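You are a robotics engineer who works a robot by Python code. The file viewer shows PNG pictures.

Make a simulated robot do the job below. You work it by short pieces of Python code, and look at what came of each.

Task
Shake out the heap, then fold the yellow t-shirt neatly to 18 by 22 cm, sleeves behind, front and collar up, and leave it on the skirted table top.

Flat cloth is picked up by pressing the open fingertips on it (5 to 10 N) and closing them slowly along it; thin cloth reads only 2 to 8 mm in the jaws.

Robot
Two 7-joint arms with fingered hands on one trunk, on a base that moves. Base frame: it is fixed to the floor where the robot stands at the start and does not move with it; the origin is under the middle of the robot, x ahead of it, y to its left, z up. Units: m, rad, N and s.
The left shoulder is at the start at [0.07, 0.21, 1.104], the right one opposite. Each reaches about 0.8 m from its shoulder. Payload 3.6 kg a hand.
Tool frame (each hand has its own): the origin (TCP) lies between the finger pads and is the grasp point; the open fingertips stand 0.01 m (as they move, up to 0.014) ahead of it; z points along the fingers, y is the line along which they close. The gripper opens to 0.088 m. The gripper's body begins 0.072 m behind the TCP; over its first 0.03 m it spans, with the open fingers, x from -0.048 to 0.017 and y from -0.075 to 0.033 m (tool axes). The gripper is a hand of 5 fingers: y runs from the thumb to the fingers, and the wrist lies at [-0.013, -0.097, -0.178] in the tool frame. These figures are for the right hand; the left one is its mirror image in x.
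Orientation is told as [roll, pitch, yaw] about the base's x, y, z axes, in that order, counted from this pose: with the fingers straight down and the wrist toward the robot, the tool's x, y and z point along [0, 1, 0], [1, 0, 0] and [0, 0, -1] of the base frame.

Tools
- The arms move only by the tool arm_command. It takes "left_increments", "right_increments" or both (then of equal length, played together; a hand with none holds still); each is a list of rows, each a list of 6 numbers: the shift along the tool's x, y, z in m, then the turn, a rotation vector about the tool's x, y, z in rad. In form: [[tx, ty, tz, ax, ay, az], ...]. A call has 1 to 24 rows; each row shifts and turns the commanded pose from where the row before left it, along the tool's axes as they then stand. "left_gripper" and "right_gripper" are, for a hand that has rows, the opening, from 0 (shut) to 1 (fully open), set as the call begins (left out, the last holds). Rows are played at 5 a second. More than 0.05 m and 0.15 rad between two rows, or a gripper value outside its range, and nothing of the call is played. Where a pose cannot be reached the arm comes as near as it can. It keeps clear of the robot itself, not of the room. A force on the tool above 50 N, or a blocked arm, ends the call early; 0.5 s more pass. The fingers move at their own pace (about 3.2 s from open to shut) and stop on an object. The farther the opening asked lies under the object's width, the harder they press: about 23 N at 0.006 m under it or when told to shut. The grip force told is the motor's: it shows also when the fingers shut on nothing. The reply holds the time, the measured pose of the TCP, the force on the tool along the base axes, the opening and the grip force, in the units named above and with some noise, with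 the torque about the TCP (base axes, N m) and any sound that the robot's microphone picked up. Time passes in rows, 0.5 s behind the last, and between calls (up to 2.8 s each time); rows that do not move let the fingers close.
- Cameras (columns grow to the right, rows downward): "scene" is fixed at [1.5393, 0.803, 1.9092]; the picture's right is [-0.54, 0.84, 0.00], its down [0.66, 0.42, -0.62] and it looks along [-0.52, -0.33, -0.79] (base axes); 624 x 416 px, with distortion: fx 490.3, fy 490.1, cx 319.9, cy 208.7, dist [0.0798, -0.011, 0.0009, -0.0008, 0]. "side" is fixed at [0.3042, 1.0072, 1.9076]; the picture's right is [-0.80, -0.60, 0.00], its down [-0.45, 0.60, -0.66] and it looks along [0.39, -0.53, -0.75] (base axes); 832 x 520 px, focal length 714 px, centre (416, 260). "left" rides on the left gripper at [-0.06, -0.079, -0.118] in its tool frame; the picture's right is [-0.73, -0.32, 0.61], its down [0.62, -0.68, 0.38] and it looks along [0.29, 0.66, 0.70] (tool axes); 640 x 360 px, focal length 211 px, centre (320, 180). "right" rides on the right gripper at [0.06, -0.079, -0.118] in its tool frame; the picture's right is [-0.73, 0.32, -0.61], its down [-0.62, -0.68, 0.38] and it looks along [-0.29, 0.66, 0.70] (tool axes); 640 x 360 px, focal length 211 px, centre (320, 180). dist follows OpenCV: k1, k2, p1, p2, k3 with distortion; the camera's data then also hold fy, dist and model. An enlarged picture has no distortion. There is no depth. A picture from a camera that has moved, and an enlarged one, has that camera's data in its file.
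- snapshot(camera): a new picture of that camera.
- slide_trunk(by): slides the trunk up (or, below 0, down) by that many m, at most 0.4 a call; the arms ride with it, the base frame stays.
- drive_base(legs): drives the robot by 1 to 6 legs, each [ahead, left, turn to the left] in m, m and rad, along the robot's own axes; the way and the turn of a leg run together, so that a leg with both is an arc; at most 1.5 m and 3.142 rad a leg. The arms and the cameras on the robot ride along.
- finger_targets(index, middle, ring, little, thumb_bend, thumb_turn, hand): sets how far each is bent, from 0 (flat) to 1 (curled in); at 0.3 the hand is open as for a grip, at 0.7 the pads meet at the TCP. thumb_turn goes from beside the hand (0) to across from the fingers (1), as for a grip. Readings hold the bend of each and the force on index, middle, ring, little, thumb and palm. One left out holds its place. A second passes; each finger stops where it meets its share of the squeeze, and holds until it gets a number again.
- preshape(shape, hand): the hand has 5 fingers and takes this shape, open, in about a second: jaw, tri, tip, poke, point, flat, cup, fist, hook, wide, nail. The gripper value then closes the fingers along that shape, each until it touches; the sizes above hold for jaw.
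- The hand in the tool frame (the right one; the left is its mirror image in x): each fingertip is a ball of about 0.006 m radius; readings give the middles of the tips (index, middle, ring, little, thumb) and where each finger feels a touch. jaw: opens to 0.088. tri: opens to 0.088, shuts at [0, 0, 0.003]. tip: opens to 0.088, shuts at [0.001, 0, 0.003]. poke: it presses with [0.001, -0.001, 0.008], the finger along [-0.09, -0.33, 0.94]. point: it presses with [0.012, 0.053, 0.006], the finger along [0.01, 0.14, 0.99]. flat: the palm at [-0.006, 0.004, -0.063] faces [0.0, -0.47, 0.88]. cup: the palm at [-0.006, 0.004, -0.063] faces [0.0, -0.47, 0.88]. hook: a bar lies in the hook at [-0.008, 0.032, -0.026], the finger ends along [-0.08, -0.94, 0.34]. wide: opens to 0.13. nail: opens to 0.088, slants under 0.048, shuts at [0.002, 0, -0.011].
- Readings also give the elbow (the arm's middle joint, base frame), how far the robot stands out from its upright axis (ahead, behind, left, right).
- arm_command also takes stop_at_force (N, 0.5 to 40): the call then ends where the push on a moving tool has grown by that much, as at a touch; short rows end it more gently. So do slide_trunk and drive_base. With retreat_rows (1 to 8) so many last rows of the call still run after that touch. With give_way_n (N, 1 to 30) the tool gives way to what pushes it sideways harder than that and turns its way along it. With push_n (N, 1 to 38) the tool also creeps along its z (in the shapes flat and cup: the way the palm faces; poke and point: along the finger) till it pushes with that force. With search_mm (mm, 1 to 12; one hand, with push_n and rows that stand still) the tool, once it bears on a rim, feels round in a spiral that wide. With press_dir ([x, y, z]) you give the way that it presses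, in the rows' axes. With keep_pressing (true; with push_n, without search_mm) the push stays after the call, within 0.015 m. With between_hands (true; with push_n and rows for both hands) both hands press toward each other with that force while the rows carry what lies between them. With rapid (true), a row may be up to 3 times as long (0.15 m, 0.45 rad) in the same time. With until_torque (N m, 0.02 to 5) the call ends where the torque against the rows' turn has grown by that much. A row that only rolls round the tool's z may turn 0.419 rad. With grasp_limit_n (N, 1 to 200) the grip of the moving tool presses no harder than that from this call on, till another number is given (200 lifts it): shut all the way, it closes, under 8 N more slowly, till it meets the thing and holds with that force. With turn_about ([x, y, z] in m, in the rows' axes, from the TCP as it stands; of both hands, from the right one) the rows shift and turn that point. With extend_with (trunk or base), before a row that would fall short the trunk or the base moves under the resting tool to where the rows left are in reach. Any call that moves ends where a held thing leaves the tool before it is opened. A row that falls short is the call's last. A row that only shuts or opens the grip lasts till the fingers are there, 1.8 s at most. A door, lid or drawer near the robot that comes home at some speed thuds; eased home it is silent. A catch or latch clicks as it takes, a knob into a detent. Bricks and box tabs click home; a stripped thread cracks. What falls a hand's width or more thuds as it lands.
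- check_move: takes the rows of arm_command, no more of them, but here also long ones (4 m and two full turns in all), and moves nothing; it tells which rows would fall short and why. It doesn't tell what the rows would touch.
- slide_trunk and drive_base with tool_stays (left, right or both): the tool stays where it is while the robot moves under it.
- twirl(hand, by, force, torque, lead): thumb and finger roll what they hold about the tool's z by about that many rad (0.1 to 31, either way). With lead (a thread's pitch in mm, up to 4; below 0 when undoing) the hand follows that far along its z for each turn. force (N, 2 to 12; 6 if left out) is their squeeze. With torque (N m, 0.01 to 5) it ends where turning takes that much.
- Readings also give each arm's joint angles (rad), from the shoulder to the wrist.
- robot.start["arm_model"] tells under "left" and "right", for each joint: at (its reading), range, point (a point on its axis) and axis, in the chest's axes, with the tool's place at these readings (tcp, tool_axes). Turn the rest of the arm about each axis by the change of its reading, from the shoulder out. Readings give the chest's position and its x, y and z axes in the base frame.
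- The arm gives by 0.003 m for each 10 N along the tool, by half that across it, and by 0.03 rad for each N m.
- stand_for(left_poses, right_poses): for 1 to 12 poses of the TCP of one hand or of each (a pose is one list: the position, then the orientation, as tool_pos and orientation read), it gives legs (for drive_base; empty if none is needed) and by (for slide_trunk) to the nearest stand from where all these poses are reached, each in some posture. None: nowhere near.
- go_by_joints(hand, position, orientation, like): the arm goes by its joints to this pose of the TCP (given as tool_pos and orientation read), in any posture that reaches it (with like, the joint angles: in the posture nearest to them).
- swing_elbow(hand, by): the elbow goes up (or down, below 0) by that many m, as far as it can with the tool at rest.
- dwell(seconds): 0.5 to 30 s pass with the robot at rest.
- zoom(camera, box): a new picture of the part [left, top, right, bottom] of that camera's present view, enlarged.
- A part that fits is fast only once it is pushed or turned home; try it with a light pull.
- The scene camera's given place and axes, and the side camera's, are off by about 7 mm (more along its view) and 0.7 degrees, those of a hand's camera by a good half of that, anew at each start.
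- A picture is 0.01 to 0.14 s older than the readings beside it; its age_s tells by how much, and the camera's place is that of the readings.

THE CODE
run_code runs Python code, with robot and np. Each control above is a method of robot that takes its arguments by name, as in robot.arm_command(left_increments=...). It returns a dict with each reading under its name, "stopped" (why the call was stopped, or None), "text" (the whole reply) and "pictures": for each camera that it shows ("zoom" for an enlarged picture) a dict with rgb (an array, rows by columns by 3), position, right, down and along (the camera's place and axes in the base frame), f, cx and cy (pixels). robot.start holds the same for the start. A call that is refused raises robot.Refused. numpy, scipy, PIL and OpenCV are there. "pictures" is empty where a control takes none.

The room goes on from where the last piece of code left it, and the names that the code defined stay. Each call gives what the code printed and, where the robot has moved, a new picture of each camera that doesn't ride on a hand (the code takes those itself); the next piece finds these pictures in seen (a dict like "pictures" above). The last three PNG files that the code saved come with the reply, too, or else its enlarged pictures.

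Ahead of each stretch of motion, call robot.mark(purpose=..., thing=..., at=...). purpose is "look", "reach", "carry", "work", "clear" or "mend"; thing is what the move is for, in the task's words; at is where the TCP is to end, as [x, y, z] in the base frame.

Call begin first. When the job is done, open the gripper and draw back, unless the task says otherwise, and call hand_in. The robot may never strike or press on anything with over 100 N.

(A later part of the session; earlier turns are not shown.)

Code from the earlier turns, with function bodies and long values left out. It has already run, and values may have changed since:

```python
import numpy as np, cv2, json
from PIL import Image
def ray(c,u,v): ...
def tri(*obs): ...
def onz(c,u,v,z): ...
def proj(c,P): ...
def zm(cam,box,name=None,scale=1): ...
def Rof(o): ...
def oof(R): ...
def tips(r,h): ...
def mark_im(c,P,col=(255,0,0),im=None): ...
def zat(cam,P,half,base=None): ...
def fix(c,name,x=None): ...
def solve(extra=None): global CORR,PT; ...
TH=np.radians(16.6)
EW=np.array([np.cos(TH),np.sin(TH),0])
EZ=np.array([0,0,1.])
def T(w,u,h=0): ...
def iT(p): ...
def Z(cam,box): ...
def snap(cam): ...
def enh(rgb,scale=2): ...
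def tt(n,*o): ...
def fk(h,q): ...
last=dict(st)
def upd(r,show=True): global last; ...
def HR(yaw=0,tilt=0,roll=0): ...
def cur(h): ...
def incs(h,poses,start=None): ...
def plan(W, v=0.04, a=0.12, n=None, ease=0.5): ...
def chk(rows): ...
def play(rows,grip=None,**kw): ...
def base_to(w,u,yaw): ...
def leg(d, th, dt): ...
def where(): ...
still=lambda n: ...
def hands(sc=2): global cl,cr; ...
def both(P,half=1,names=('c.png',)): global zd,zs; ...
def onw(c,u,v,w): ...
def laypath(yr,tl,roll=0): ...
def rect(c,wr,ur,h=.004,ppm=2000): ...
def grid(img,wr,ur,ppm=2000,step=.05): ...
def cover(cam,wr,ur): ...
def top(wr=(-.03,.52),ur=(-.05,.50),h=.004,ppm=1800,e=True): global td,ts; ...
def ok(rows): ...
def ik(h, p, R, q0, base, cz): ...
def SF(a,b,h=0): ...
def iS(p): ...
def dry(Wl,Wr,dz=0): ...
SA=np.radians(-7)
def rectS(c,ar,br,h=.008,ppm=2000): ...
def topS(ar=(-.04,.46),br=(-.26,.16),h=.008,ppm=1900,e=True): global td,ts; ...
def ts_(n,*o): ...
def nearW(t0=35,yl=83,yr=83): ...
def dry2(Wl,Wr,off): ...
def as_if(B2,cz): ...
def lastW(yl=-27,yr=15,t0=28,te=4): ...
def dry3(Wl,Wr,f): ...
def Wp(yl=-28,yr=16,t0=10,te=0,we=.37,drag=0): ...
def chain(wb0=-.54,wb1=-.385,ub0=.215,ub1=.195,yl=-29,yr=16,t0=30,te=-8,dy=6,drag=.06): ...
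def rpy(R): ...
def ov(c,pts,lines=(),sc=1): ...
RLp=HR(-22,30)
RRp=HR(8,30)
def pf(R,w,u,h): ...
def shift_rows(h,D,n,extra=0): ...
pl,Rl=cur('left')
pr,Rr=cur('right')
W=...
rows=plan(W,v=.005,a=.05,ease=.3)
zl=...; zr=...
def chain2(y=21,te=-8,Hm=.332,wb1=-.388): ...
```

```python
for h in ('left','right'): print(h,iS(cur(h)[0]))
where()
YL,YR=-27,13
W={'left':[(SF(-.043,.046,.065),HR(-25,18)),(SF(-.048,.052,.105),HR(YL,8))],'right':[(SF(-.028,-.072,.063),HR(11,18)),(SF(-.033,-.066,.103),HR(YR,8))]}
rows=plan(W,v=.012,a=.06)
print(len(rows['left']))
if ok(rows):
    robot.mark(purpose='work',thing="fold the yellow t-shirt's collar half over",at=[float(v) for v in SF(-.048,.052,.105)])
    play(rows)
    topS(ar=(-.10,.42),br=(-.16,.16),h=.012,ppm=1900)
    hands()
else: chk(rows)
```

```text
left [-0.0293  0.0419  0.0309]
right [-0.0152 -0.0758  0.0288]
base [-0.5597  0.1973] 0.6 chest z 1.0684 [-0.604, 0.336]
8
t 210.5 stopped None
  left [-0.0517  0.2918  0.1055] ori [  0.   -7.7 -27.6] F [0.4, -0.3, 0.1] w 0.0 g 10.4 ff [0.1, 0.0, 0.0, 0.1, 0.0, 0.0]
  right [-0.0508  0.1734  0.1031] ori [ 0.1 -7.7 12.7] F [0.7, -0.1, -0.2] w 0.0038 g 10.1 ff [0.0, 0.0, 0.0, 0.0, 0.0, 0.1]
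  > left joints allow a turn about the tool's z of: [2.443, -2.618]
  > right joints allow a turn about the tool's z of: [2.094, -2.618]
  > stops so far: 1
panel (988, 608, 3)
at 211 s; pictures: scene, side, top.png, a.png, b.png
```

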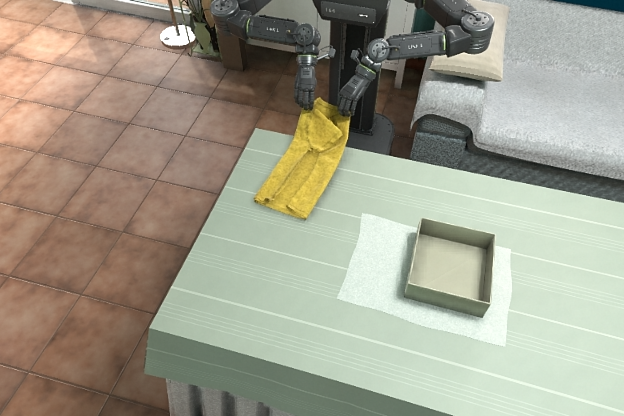

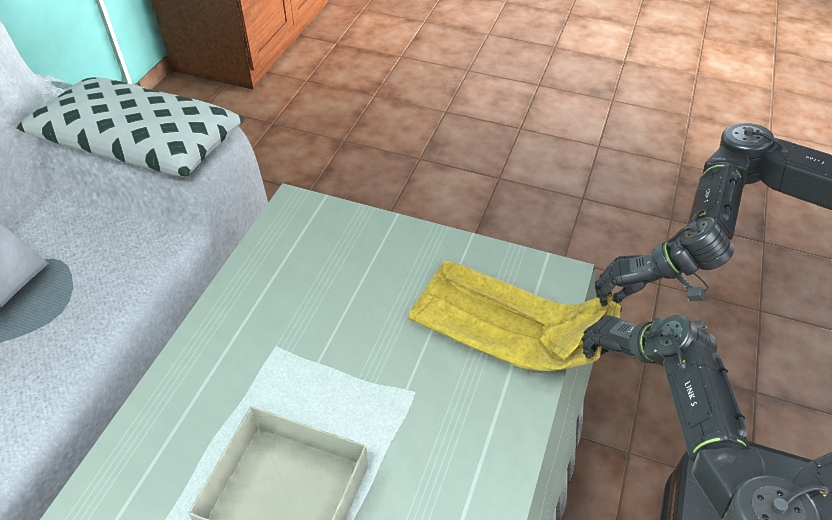

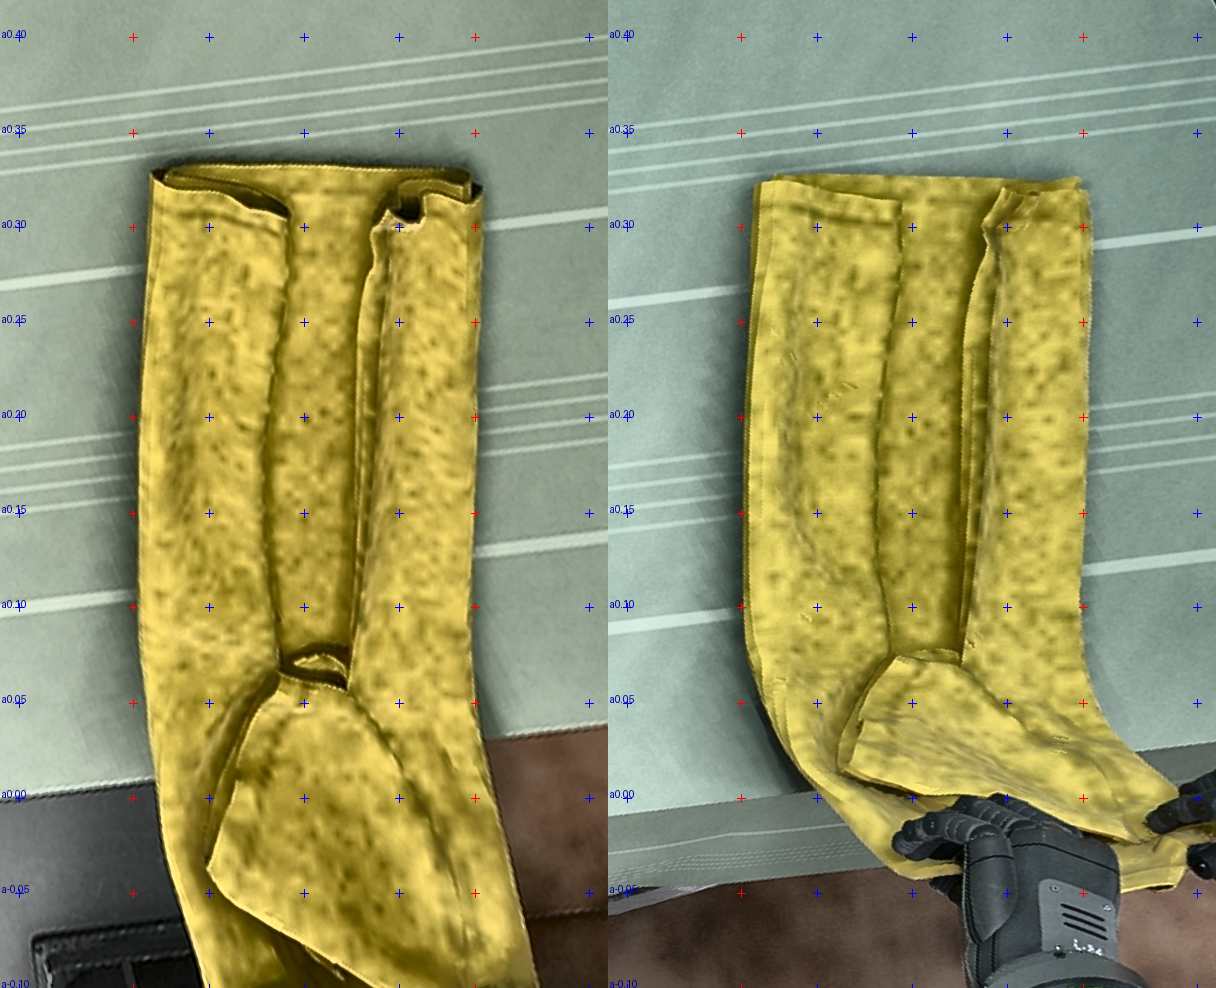

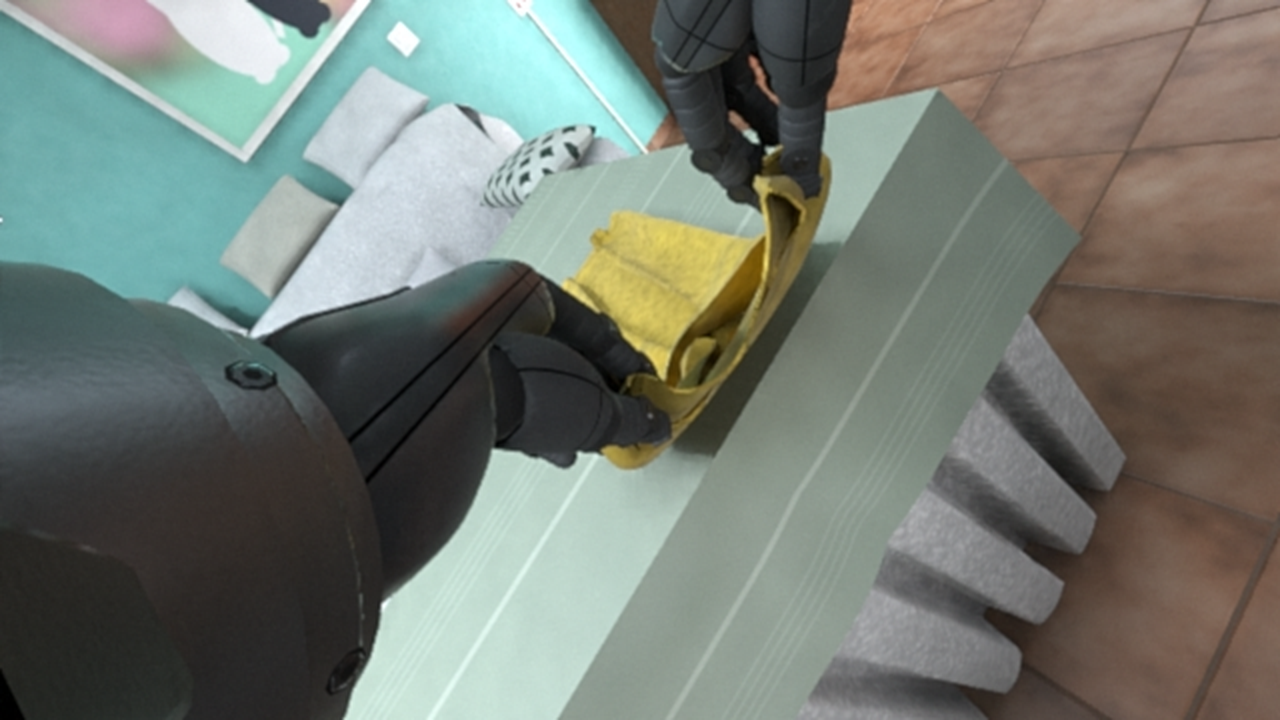

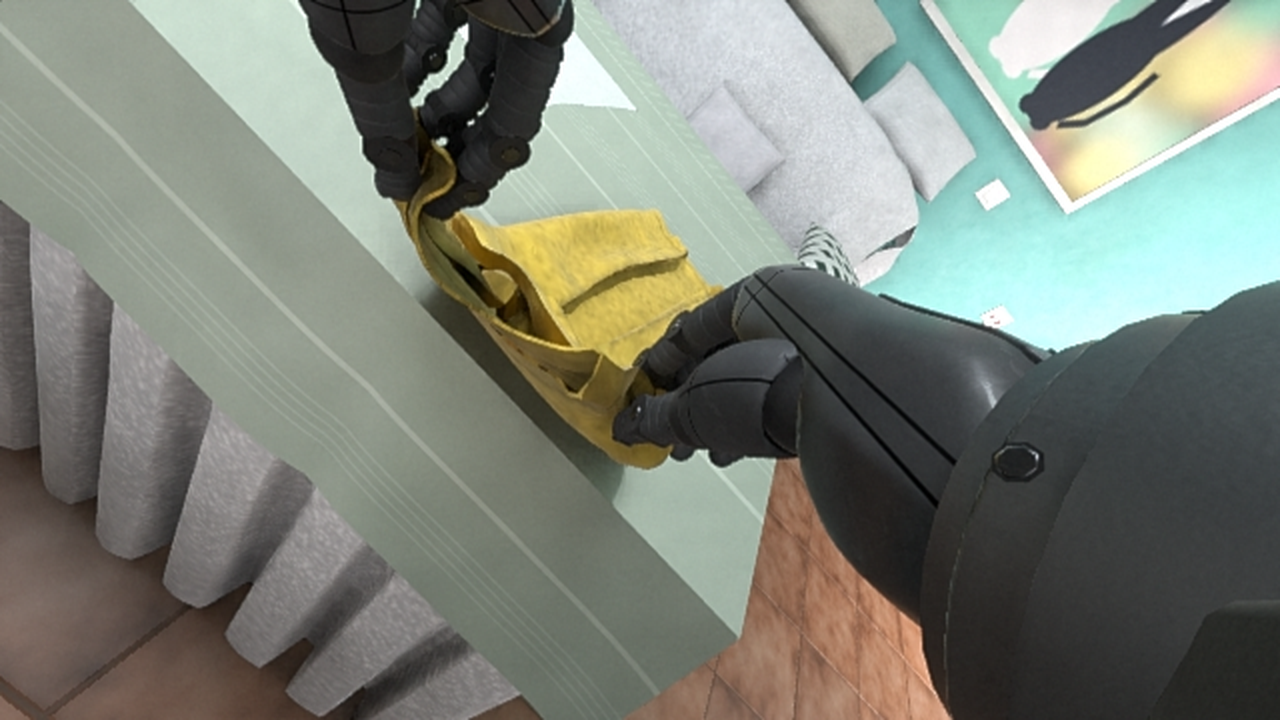

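```python
robot.mark(purpose='work',thing="fold the yellow t-shirt's collar half over",at=[float(v) for v in SF(.125,.052,.105)])
lg=leg(*base_to(-.388,.1973+.172*np.tan(SA),.6));print(lg)
r=upd(robot.drive_base(legs=[lg]));where()
for h in ('left','right'): print(h,iS(cur(h)[0]))
topS(ar=(-.02,.42),br=(-.16,.16),h=.012,ppm=1900)
both(SF(.17,0,.04),half=.8)
hands()
```

```text
[0.17141579626244377, -0.022994699301113475, -0.0008033686569752785]
t 213.5 stopped None
  left [0.1209 0.2707 0.1059] ori [  0.   -7.7 -27.7] F [0.5, -0.3, 0.2] w 0.0 g 10.6 ff [0.0, 0.0, 0.0, 0.1, 0.0, 0.0]
  right [0.1206 0.1521 0.1028] ori [ 0.1 -7.8 12.6] F [0.3, 0.3, -0.6] w 0.0038 g 10.4 ff [0.0, 0.0, 0.0, 0.1, 0.0, 0.1]
  > stops so far: 1
base [-0.3851  0.1791] 0.2 chest z 1.0672 [-0.603, 0.337]
left [0.1256 0.0514 0.1059]
right [ 0.1397 -0.0664  0.1028]
panel (836, 608, 3)
side picture starts at column 624
at 213 s; pictures: scene, side, c.png, a.png, b.png
```

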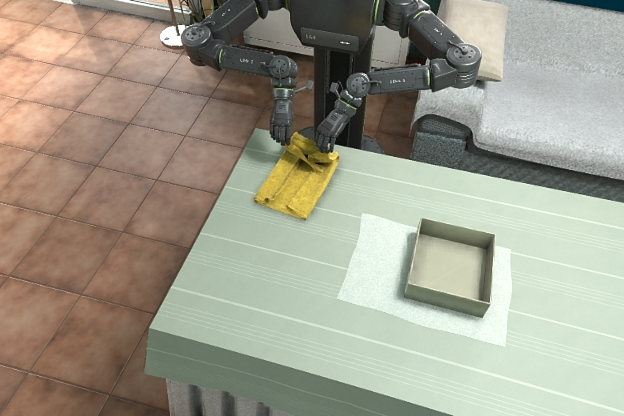

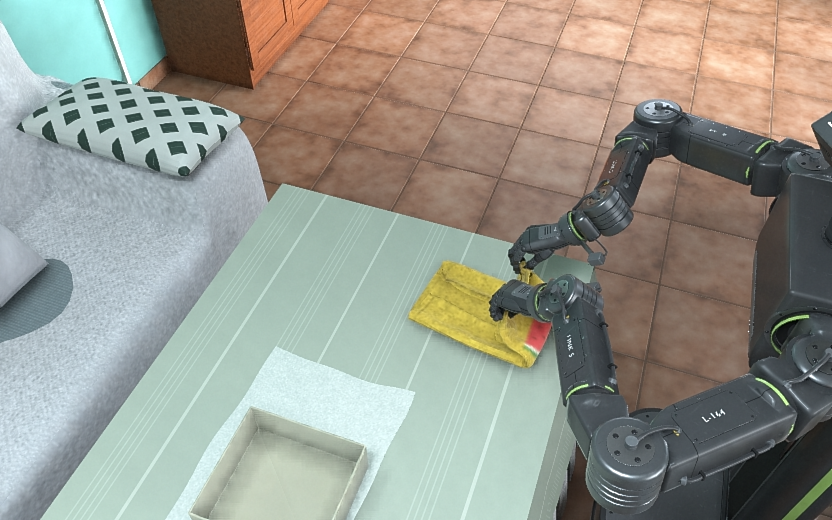

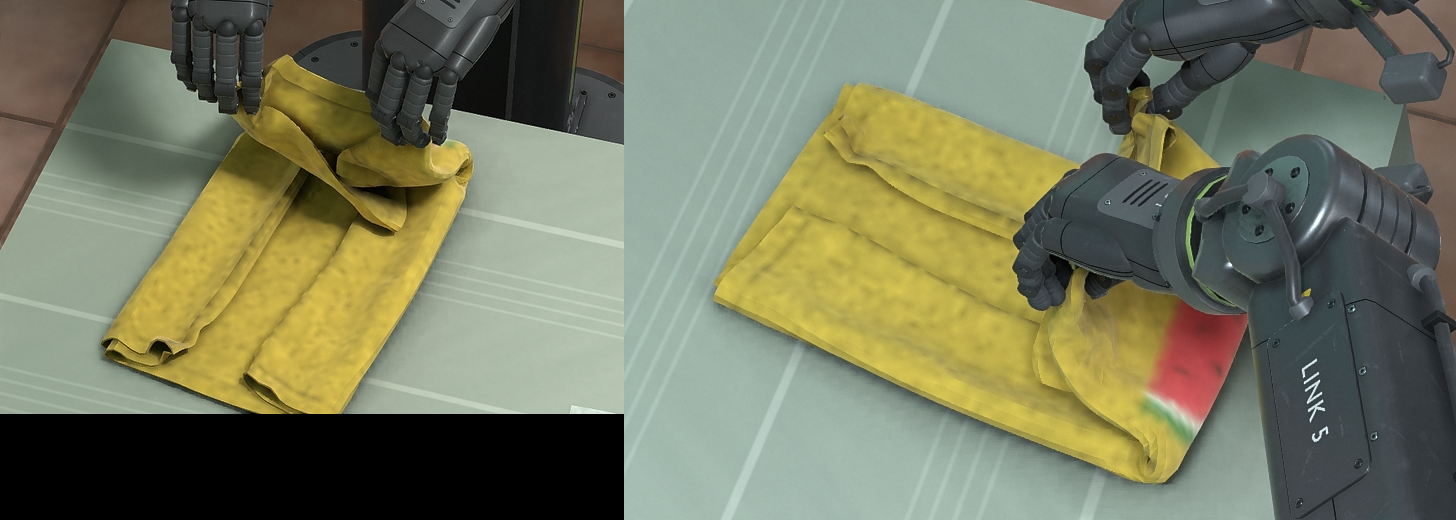

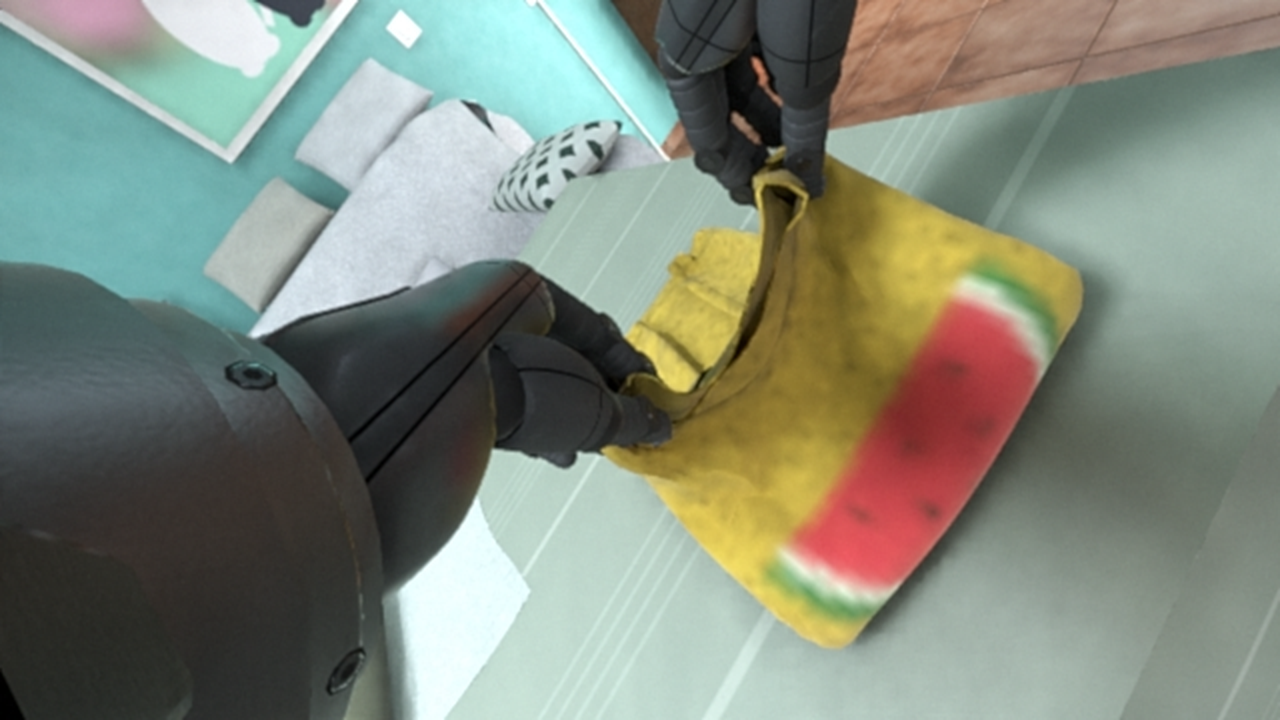

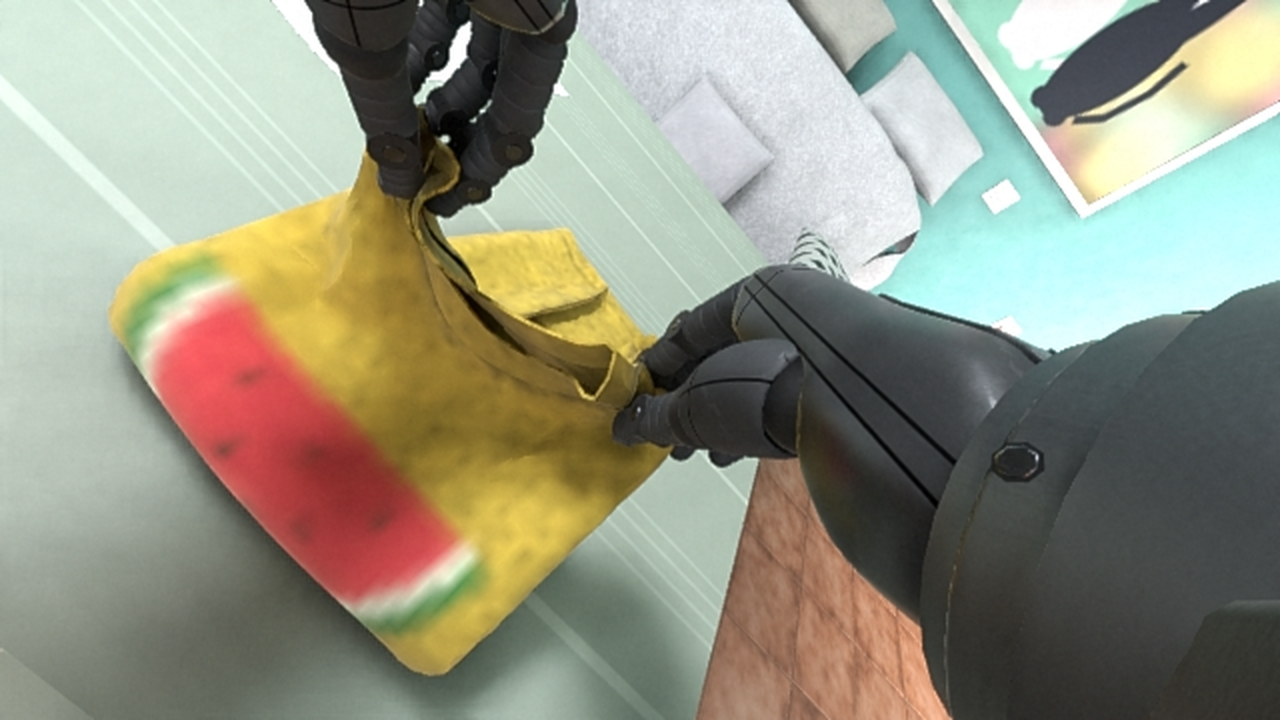

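```python
W={'left':[(SF(.225,.052,.100),HR(YL,2)),(SF(.300,.051,.052),HR(YL,-4))],'right':[(SF(.218,-.066,.095),HR(YR,2)),(SF(.283,-.067,.052),HR(YR,-4))]}
rows=plan(W,v=.016,a=.06)
print(len(rows['left']))
if ok(rows):
    robot.mark(purpose='work',thing="fold the yellow t-shirt's collar half over",at=[float(v) for v in SF(.315,.051,.035)])
    play(rows)
    for h in ('left','right'): print(h,iS(cur(h)[0]))
    hands()
    both(SF(.23,0,.03),half=.7)
    topS(ar=(.06,.42),br=(-.16,.16),h=.02,ppm=2200)
else: chk(rows)
```

```text
14
t 216.7 stopped None
  left [0.2939 0.2491 0.0523] ori [  0.    4.  -26.9] F [0.2, -0.6, -0.1] w 0.0 g 9.8 ff [0.0, 0.1, 0.1, 0.1, 0.1, 0.0]
  right [0.2629 0.134  0.0519] ori [ 0.3  3.7 13. ] F [0.2, 0.8, -0.1] w 0.0038 g 10.5 ff [0.0, 0.0, 0.1, 0.0, 0.0, 0.1]
  > left joints allow a turn about the tool's z of: [0.524, -1.396]
  > right joints allow a turn about the tool's z of: [0.873, -1.222]
  > stops so far: 1
left [0.2999 0.051  0.0523]
right [ 0.2832 -0.067   0.0519]
side picture starts at column 624
panel (792, 704, 3)
at 217 s; pictures: scene, side, b.png, c.png, top.png
```

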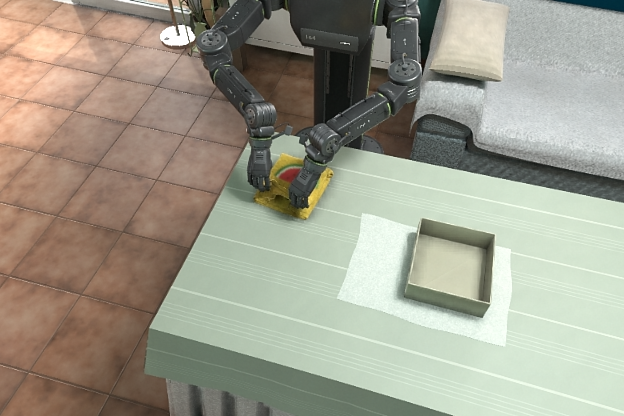

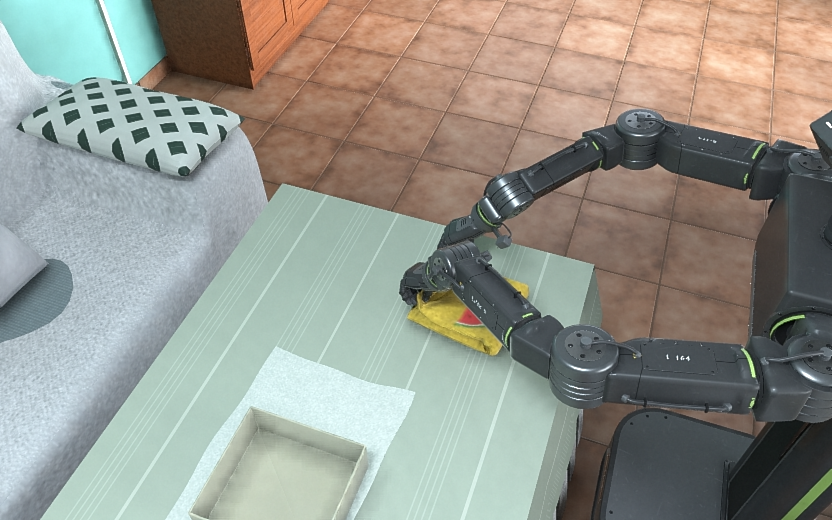

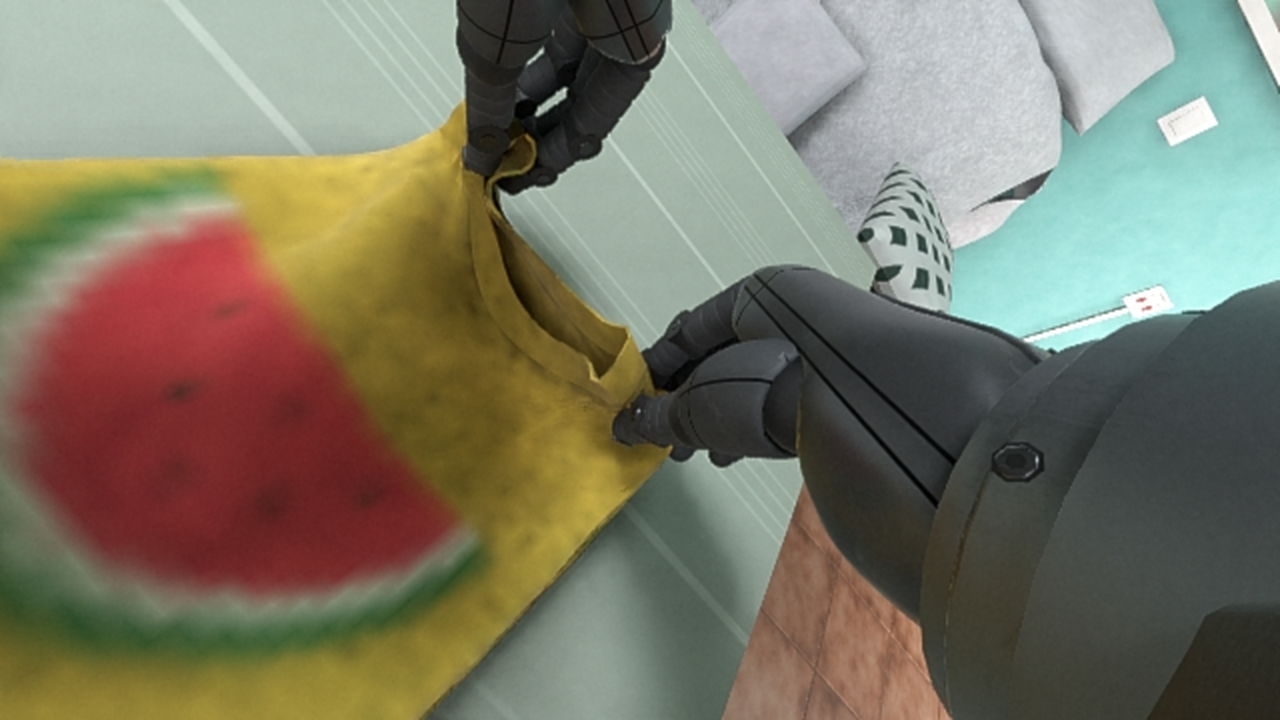

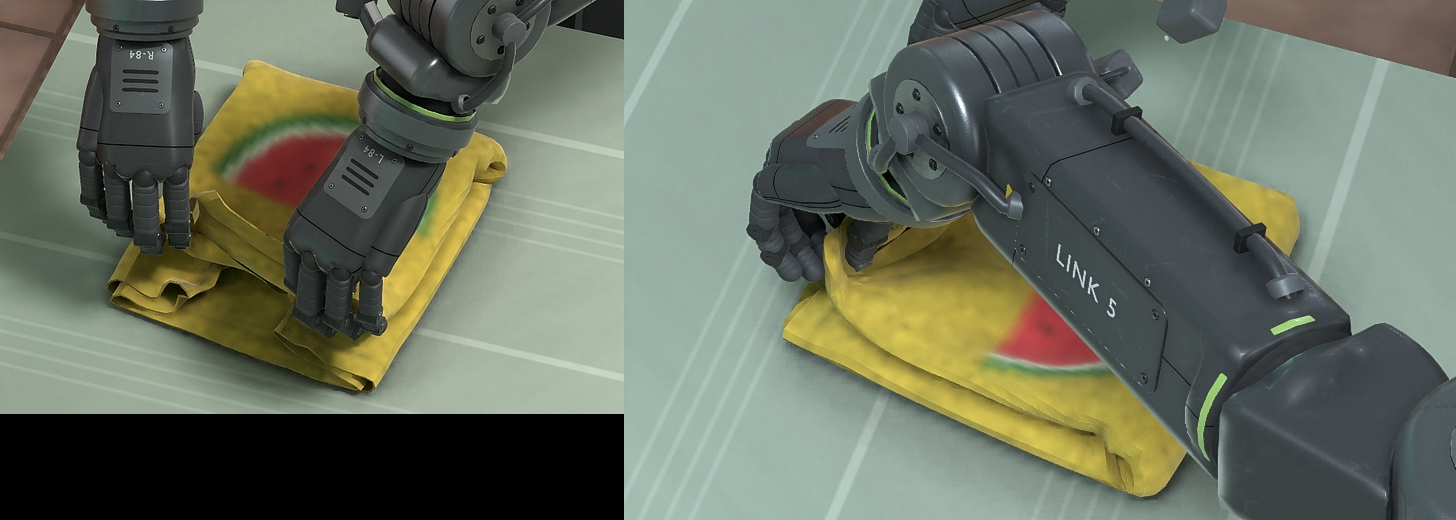

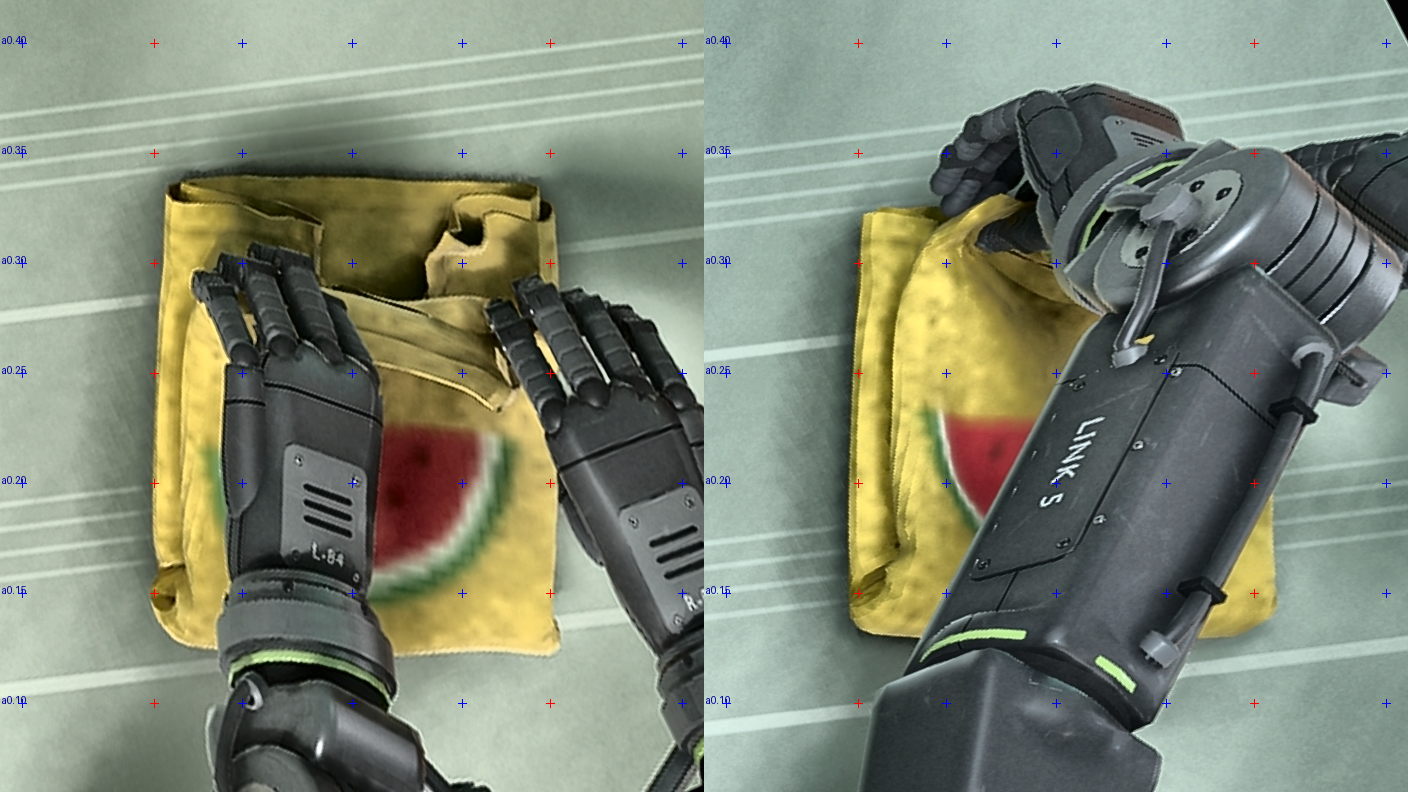

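```python
W={'left':[(SF(.320,.055,.032),HR(YL,-8))],'right':[(SF(.304,-.064,.033),HR(YR,-9))]}
rows=plan(W,v=.007,a=.03)
print(len(rows['left']))
if ok(rows):
    robot.mark(purpose='work',thing="fold the yellow t-shirt's collar half over",at=[float(v) for v in SF(.32,.055,.032)])
    play(rows)
    for h in ('left','right'): print(h,iS(cur(h)[0]))
    hands()
    topS(ar=(.06,.42),br=(-.16,.16),h=.02,ppm=2200)
else: chk(rows)
```

```text
5
t 219.4 stopped None
  left [0.3141 0.2508 0.0326] ori [  0.2   7.7 -27. ] F [0.5, -1.4, 0.1] w 0.0 g 10.4 ff [0.1, 0.1, 0.0, 0.1, 0.0, 0.1]
  right [0.284  0.1337 0.0326] ori [-0.1  9.2 13. ] F [0.7, 1.2, 0.5] w 0.0038 g 10.8 ff [0.0, 0.0, 0.1, 0.1, 0.1, 0.0]
  > left joints allow a turn about the tool's z of: [0.175, -0.873]
  > right joints allow a turn about the tool's z of: [0.698, -0.698]
  > stops so far: 1
left [0.3198 0.0552 0.0326]
right [ 0.3042 -0.0647  0.0326]
panel (792, 704, 3)
at 220 s; pictures: scene, side, a.png, b.png, top.png
```

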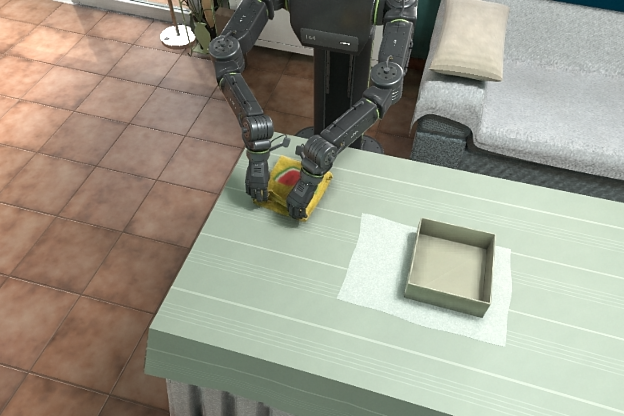

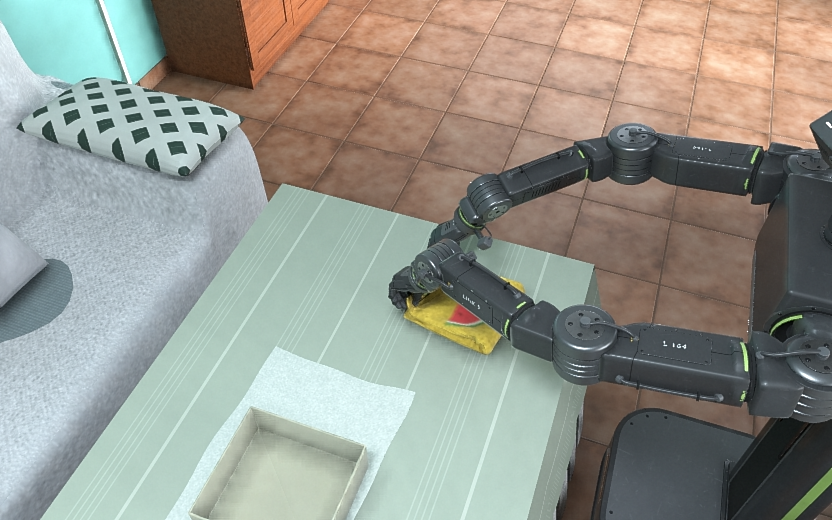

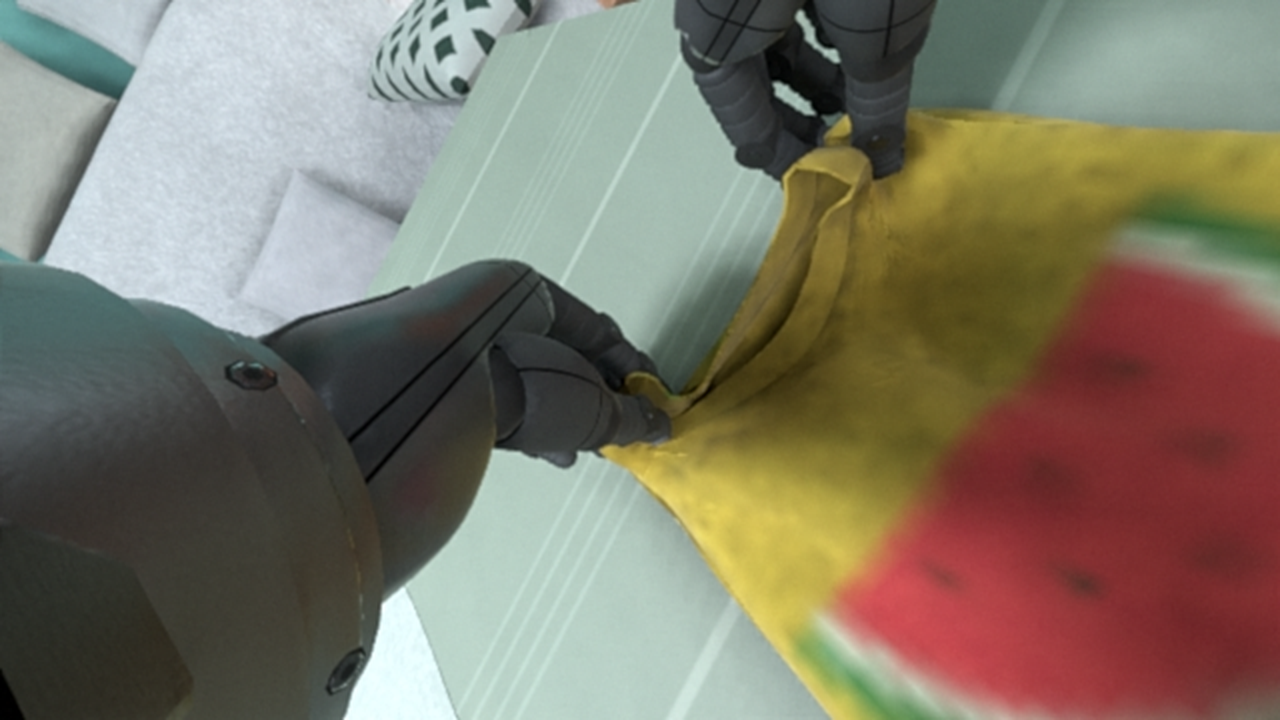

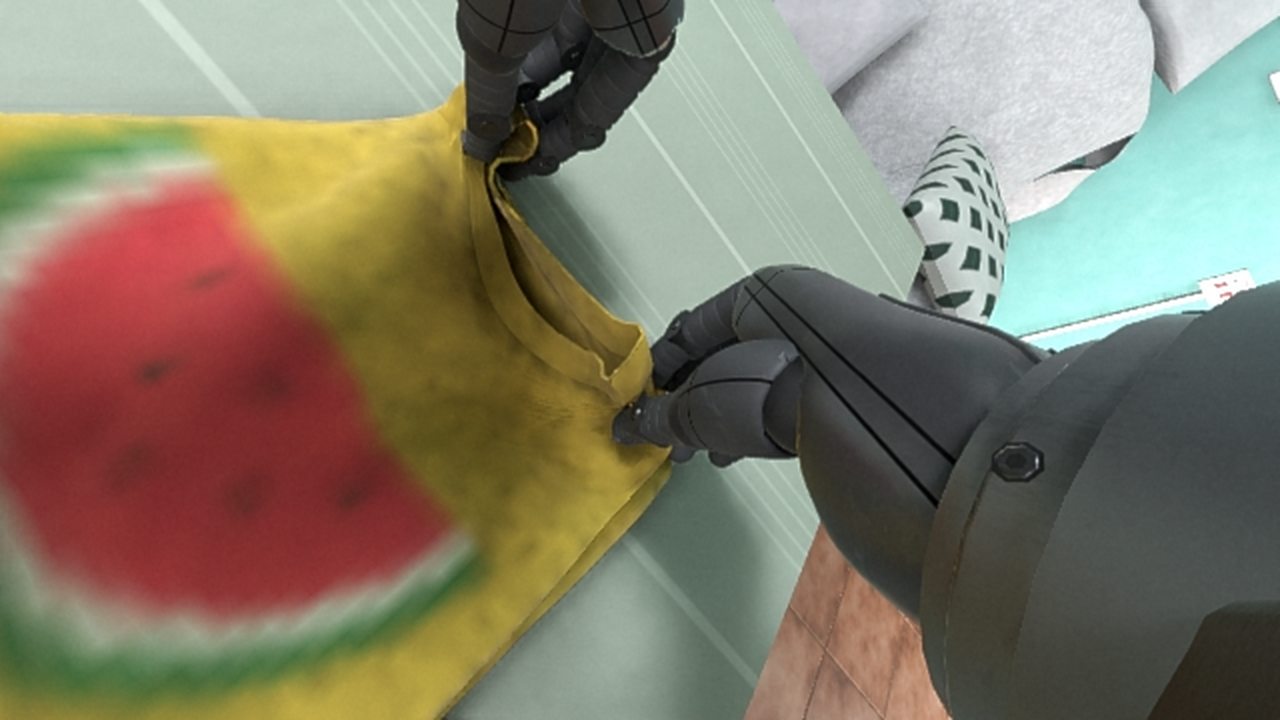

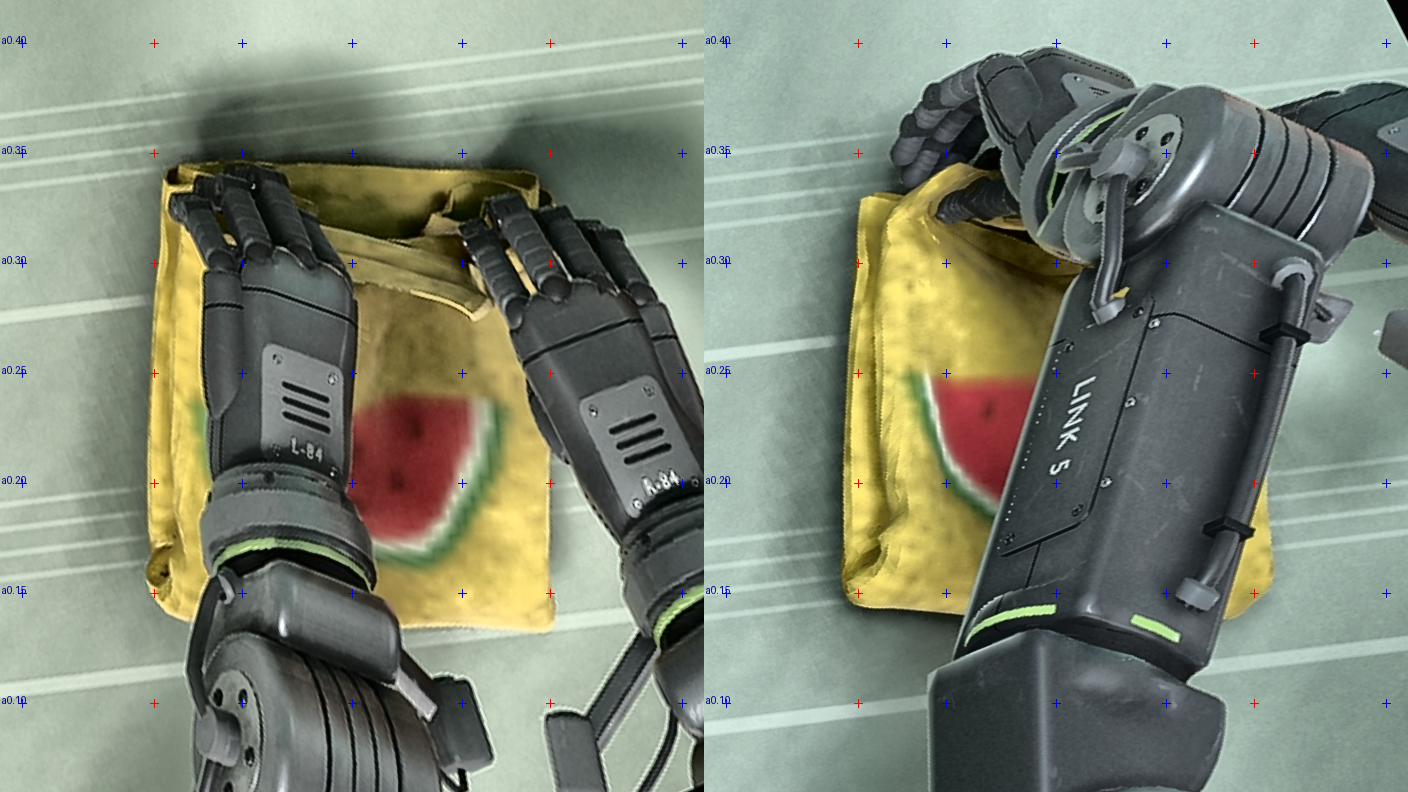

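```python
W={'left':[(SF(.329,.054,.047),HR(YL,-5)),(SF(.336,.054,.032),HR(YL,-5))],'right':[(SF(.314,-.065,.047),HR(YR,-7)),(SF(.323,-.065,.033),HR(YR,-8))]}
rows=plan(W,v=.006,a=.03)
print(len(rows['left']))
if ok(rows):
    robot.mark(purpose='work',thing="fold the yellow t-shirt's collar half over",at=[float(v) for v in SF(.336,.054,.032)])
    play(rows)
    for h in ('left','right'): print(h,iS(cur(h)[0]))
    hands()
    topS(ar=(.06,.42),br=(-.16,.16),h=.02,ppm=2200)
else: chk(rows)
```

```text
7
t 222.6 stopped None
  left [0.3308 0.2472 0.0315] ori [ -0.2   5.2 -27. ] F [0.1, -0.7, 0.0] w 0.0 g 10.2 ff [0.1, 0.1, 0.1, 0.0, 0.1, 0.0]
  right [0.3024 0.1311 0.033 ] ori [ 0.1  8.1 13. ] F [0.2, 0.9, 0.0] w 0.0038 g 10.2 ff [0.0, 0.1, 0.0, 0.0, 0.1, 0.1]
  > left joints allow a turn about the tool's z of: [0.0, -0.873]
  > right joints allow a turn about the tool's z of: [0.698, -0.524]
  > stops so far: 1
left [0.3368 0.0536 0.0315]
right [ 0.3227 -0.0651  0.033 ]
panel (792, 704, 3)
at 223 s; pictures: scene, side, a.png, b.png, top.png
```

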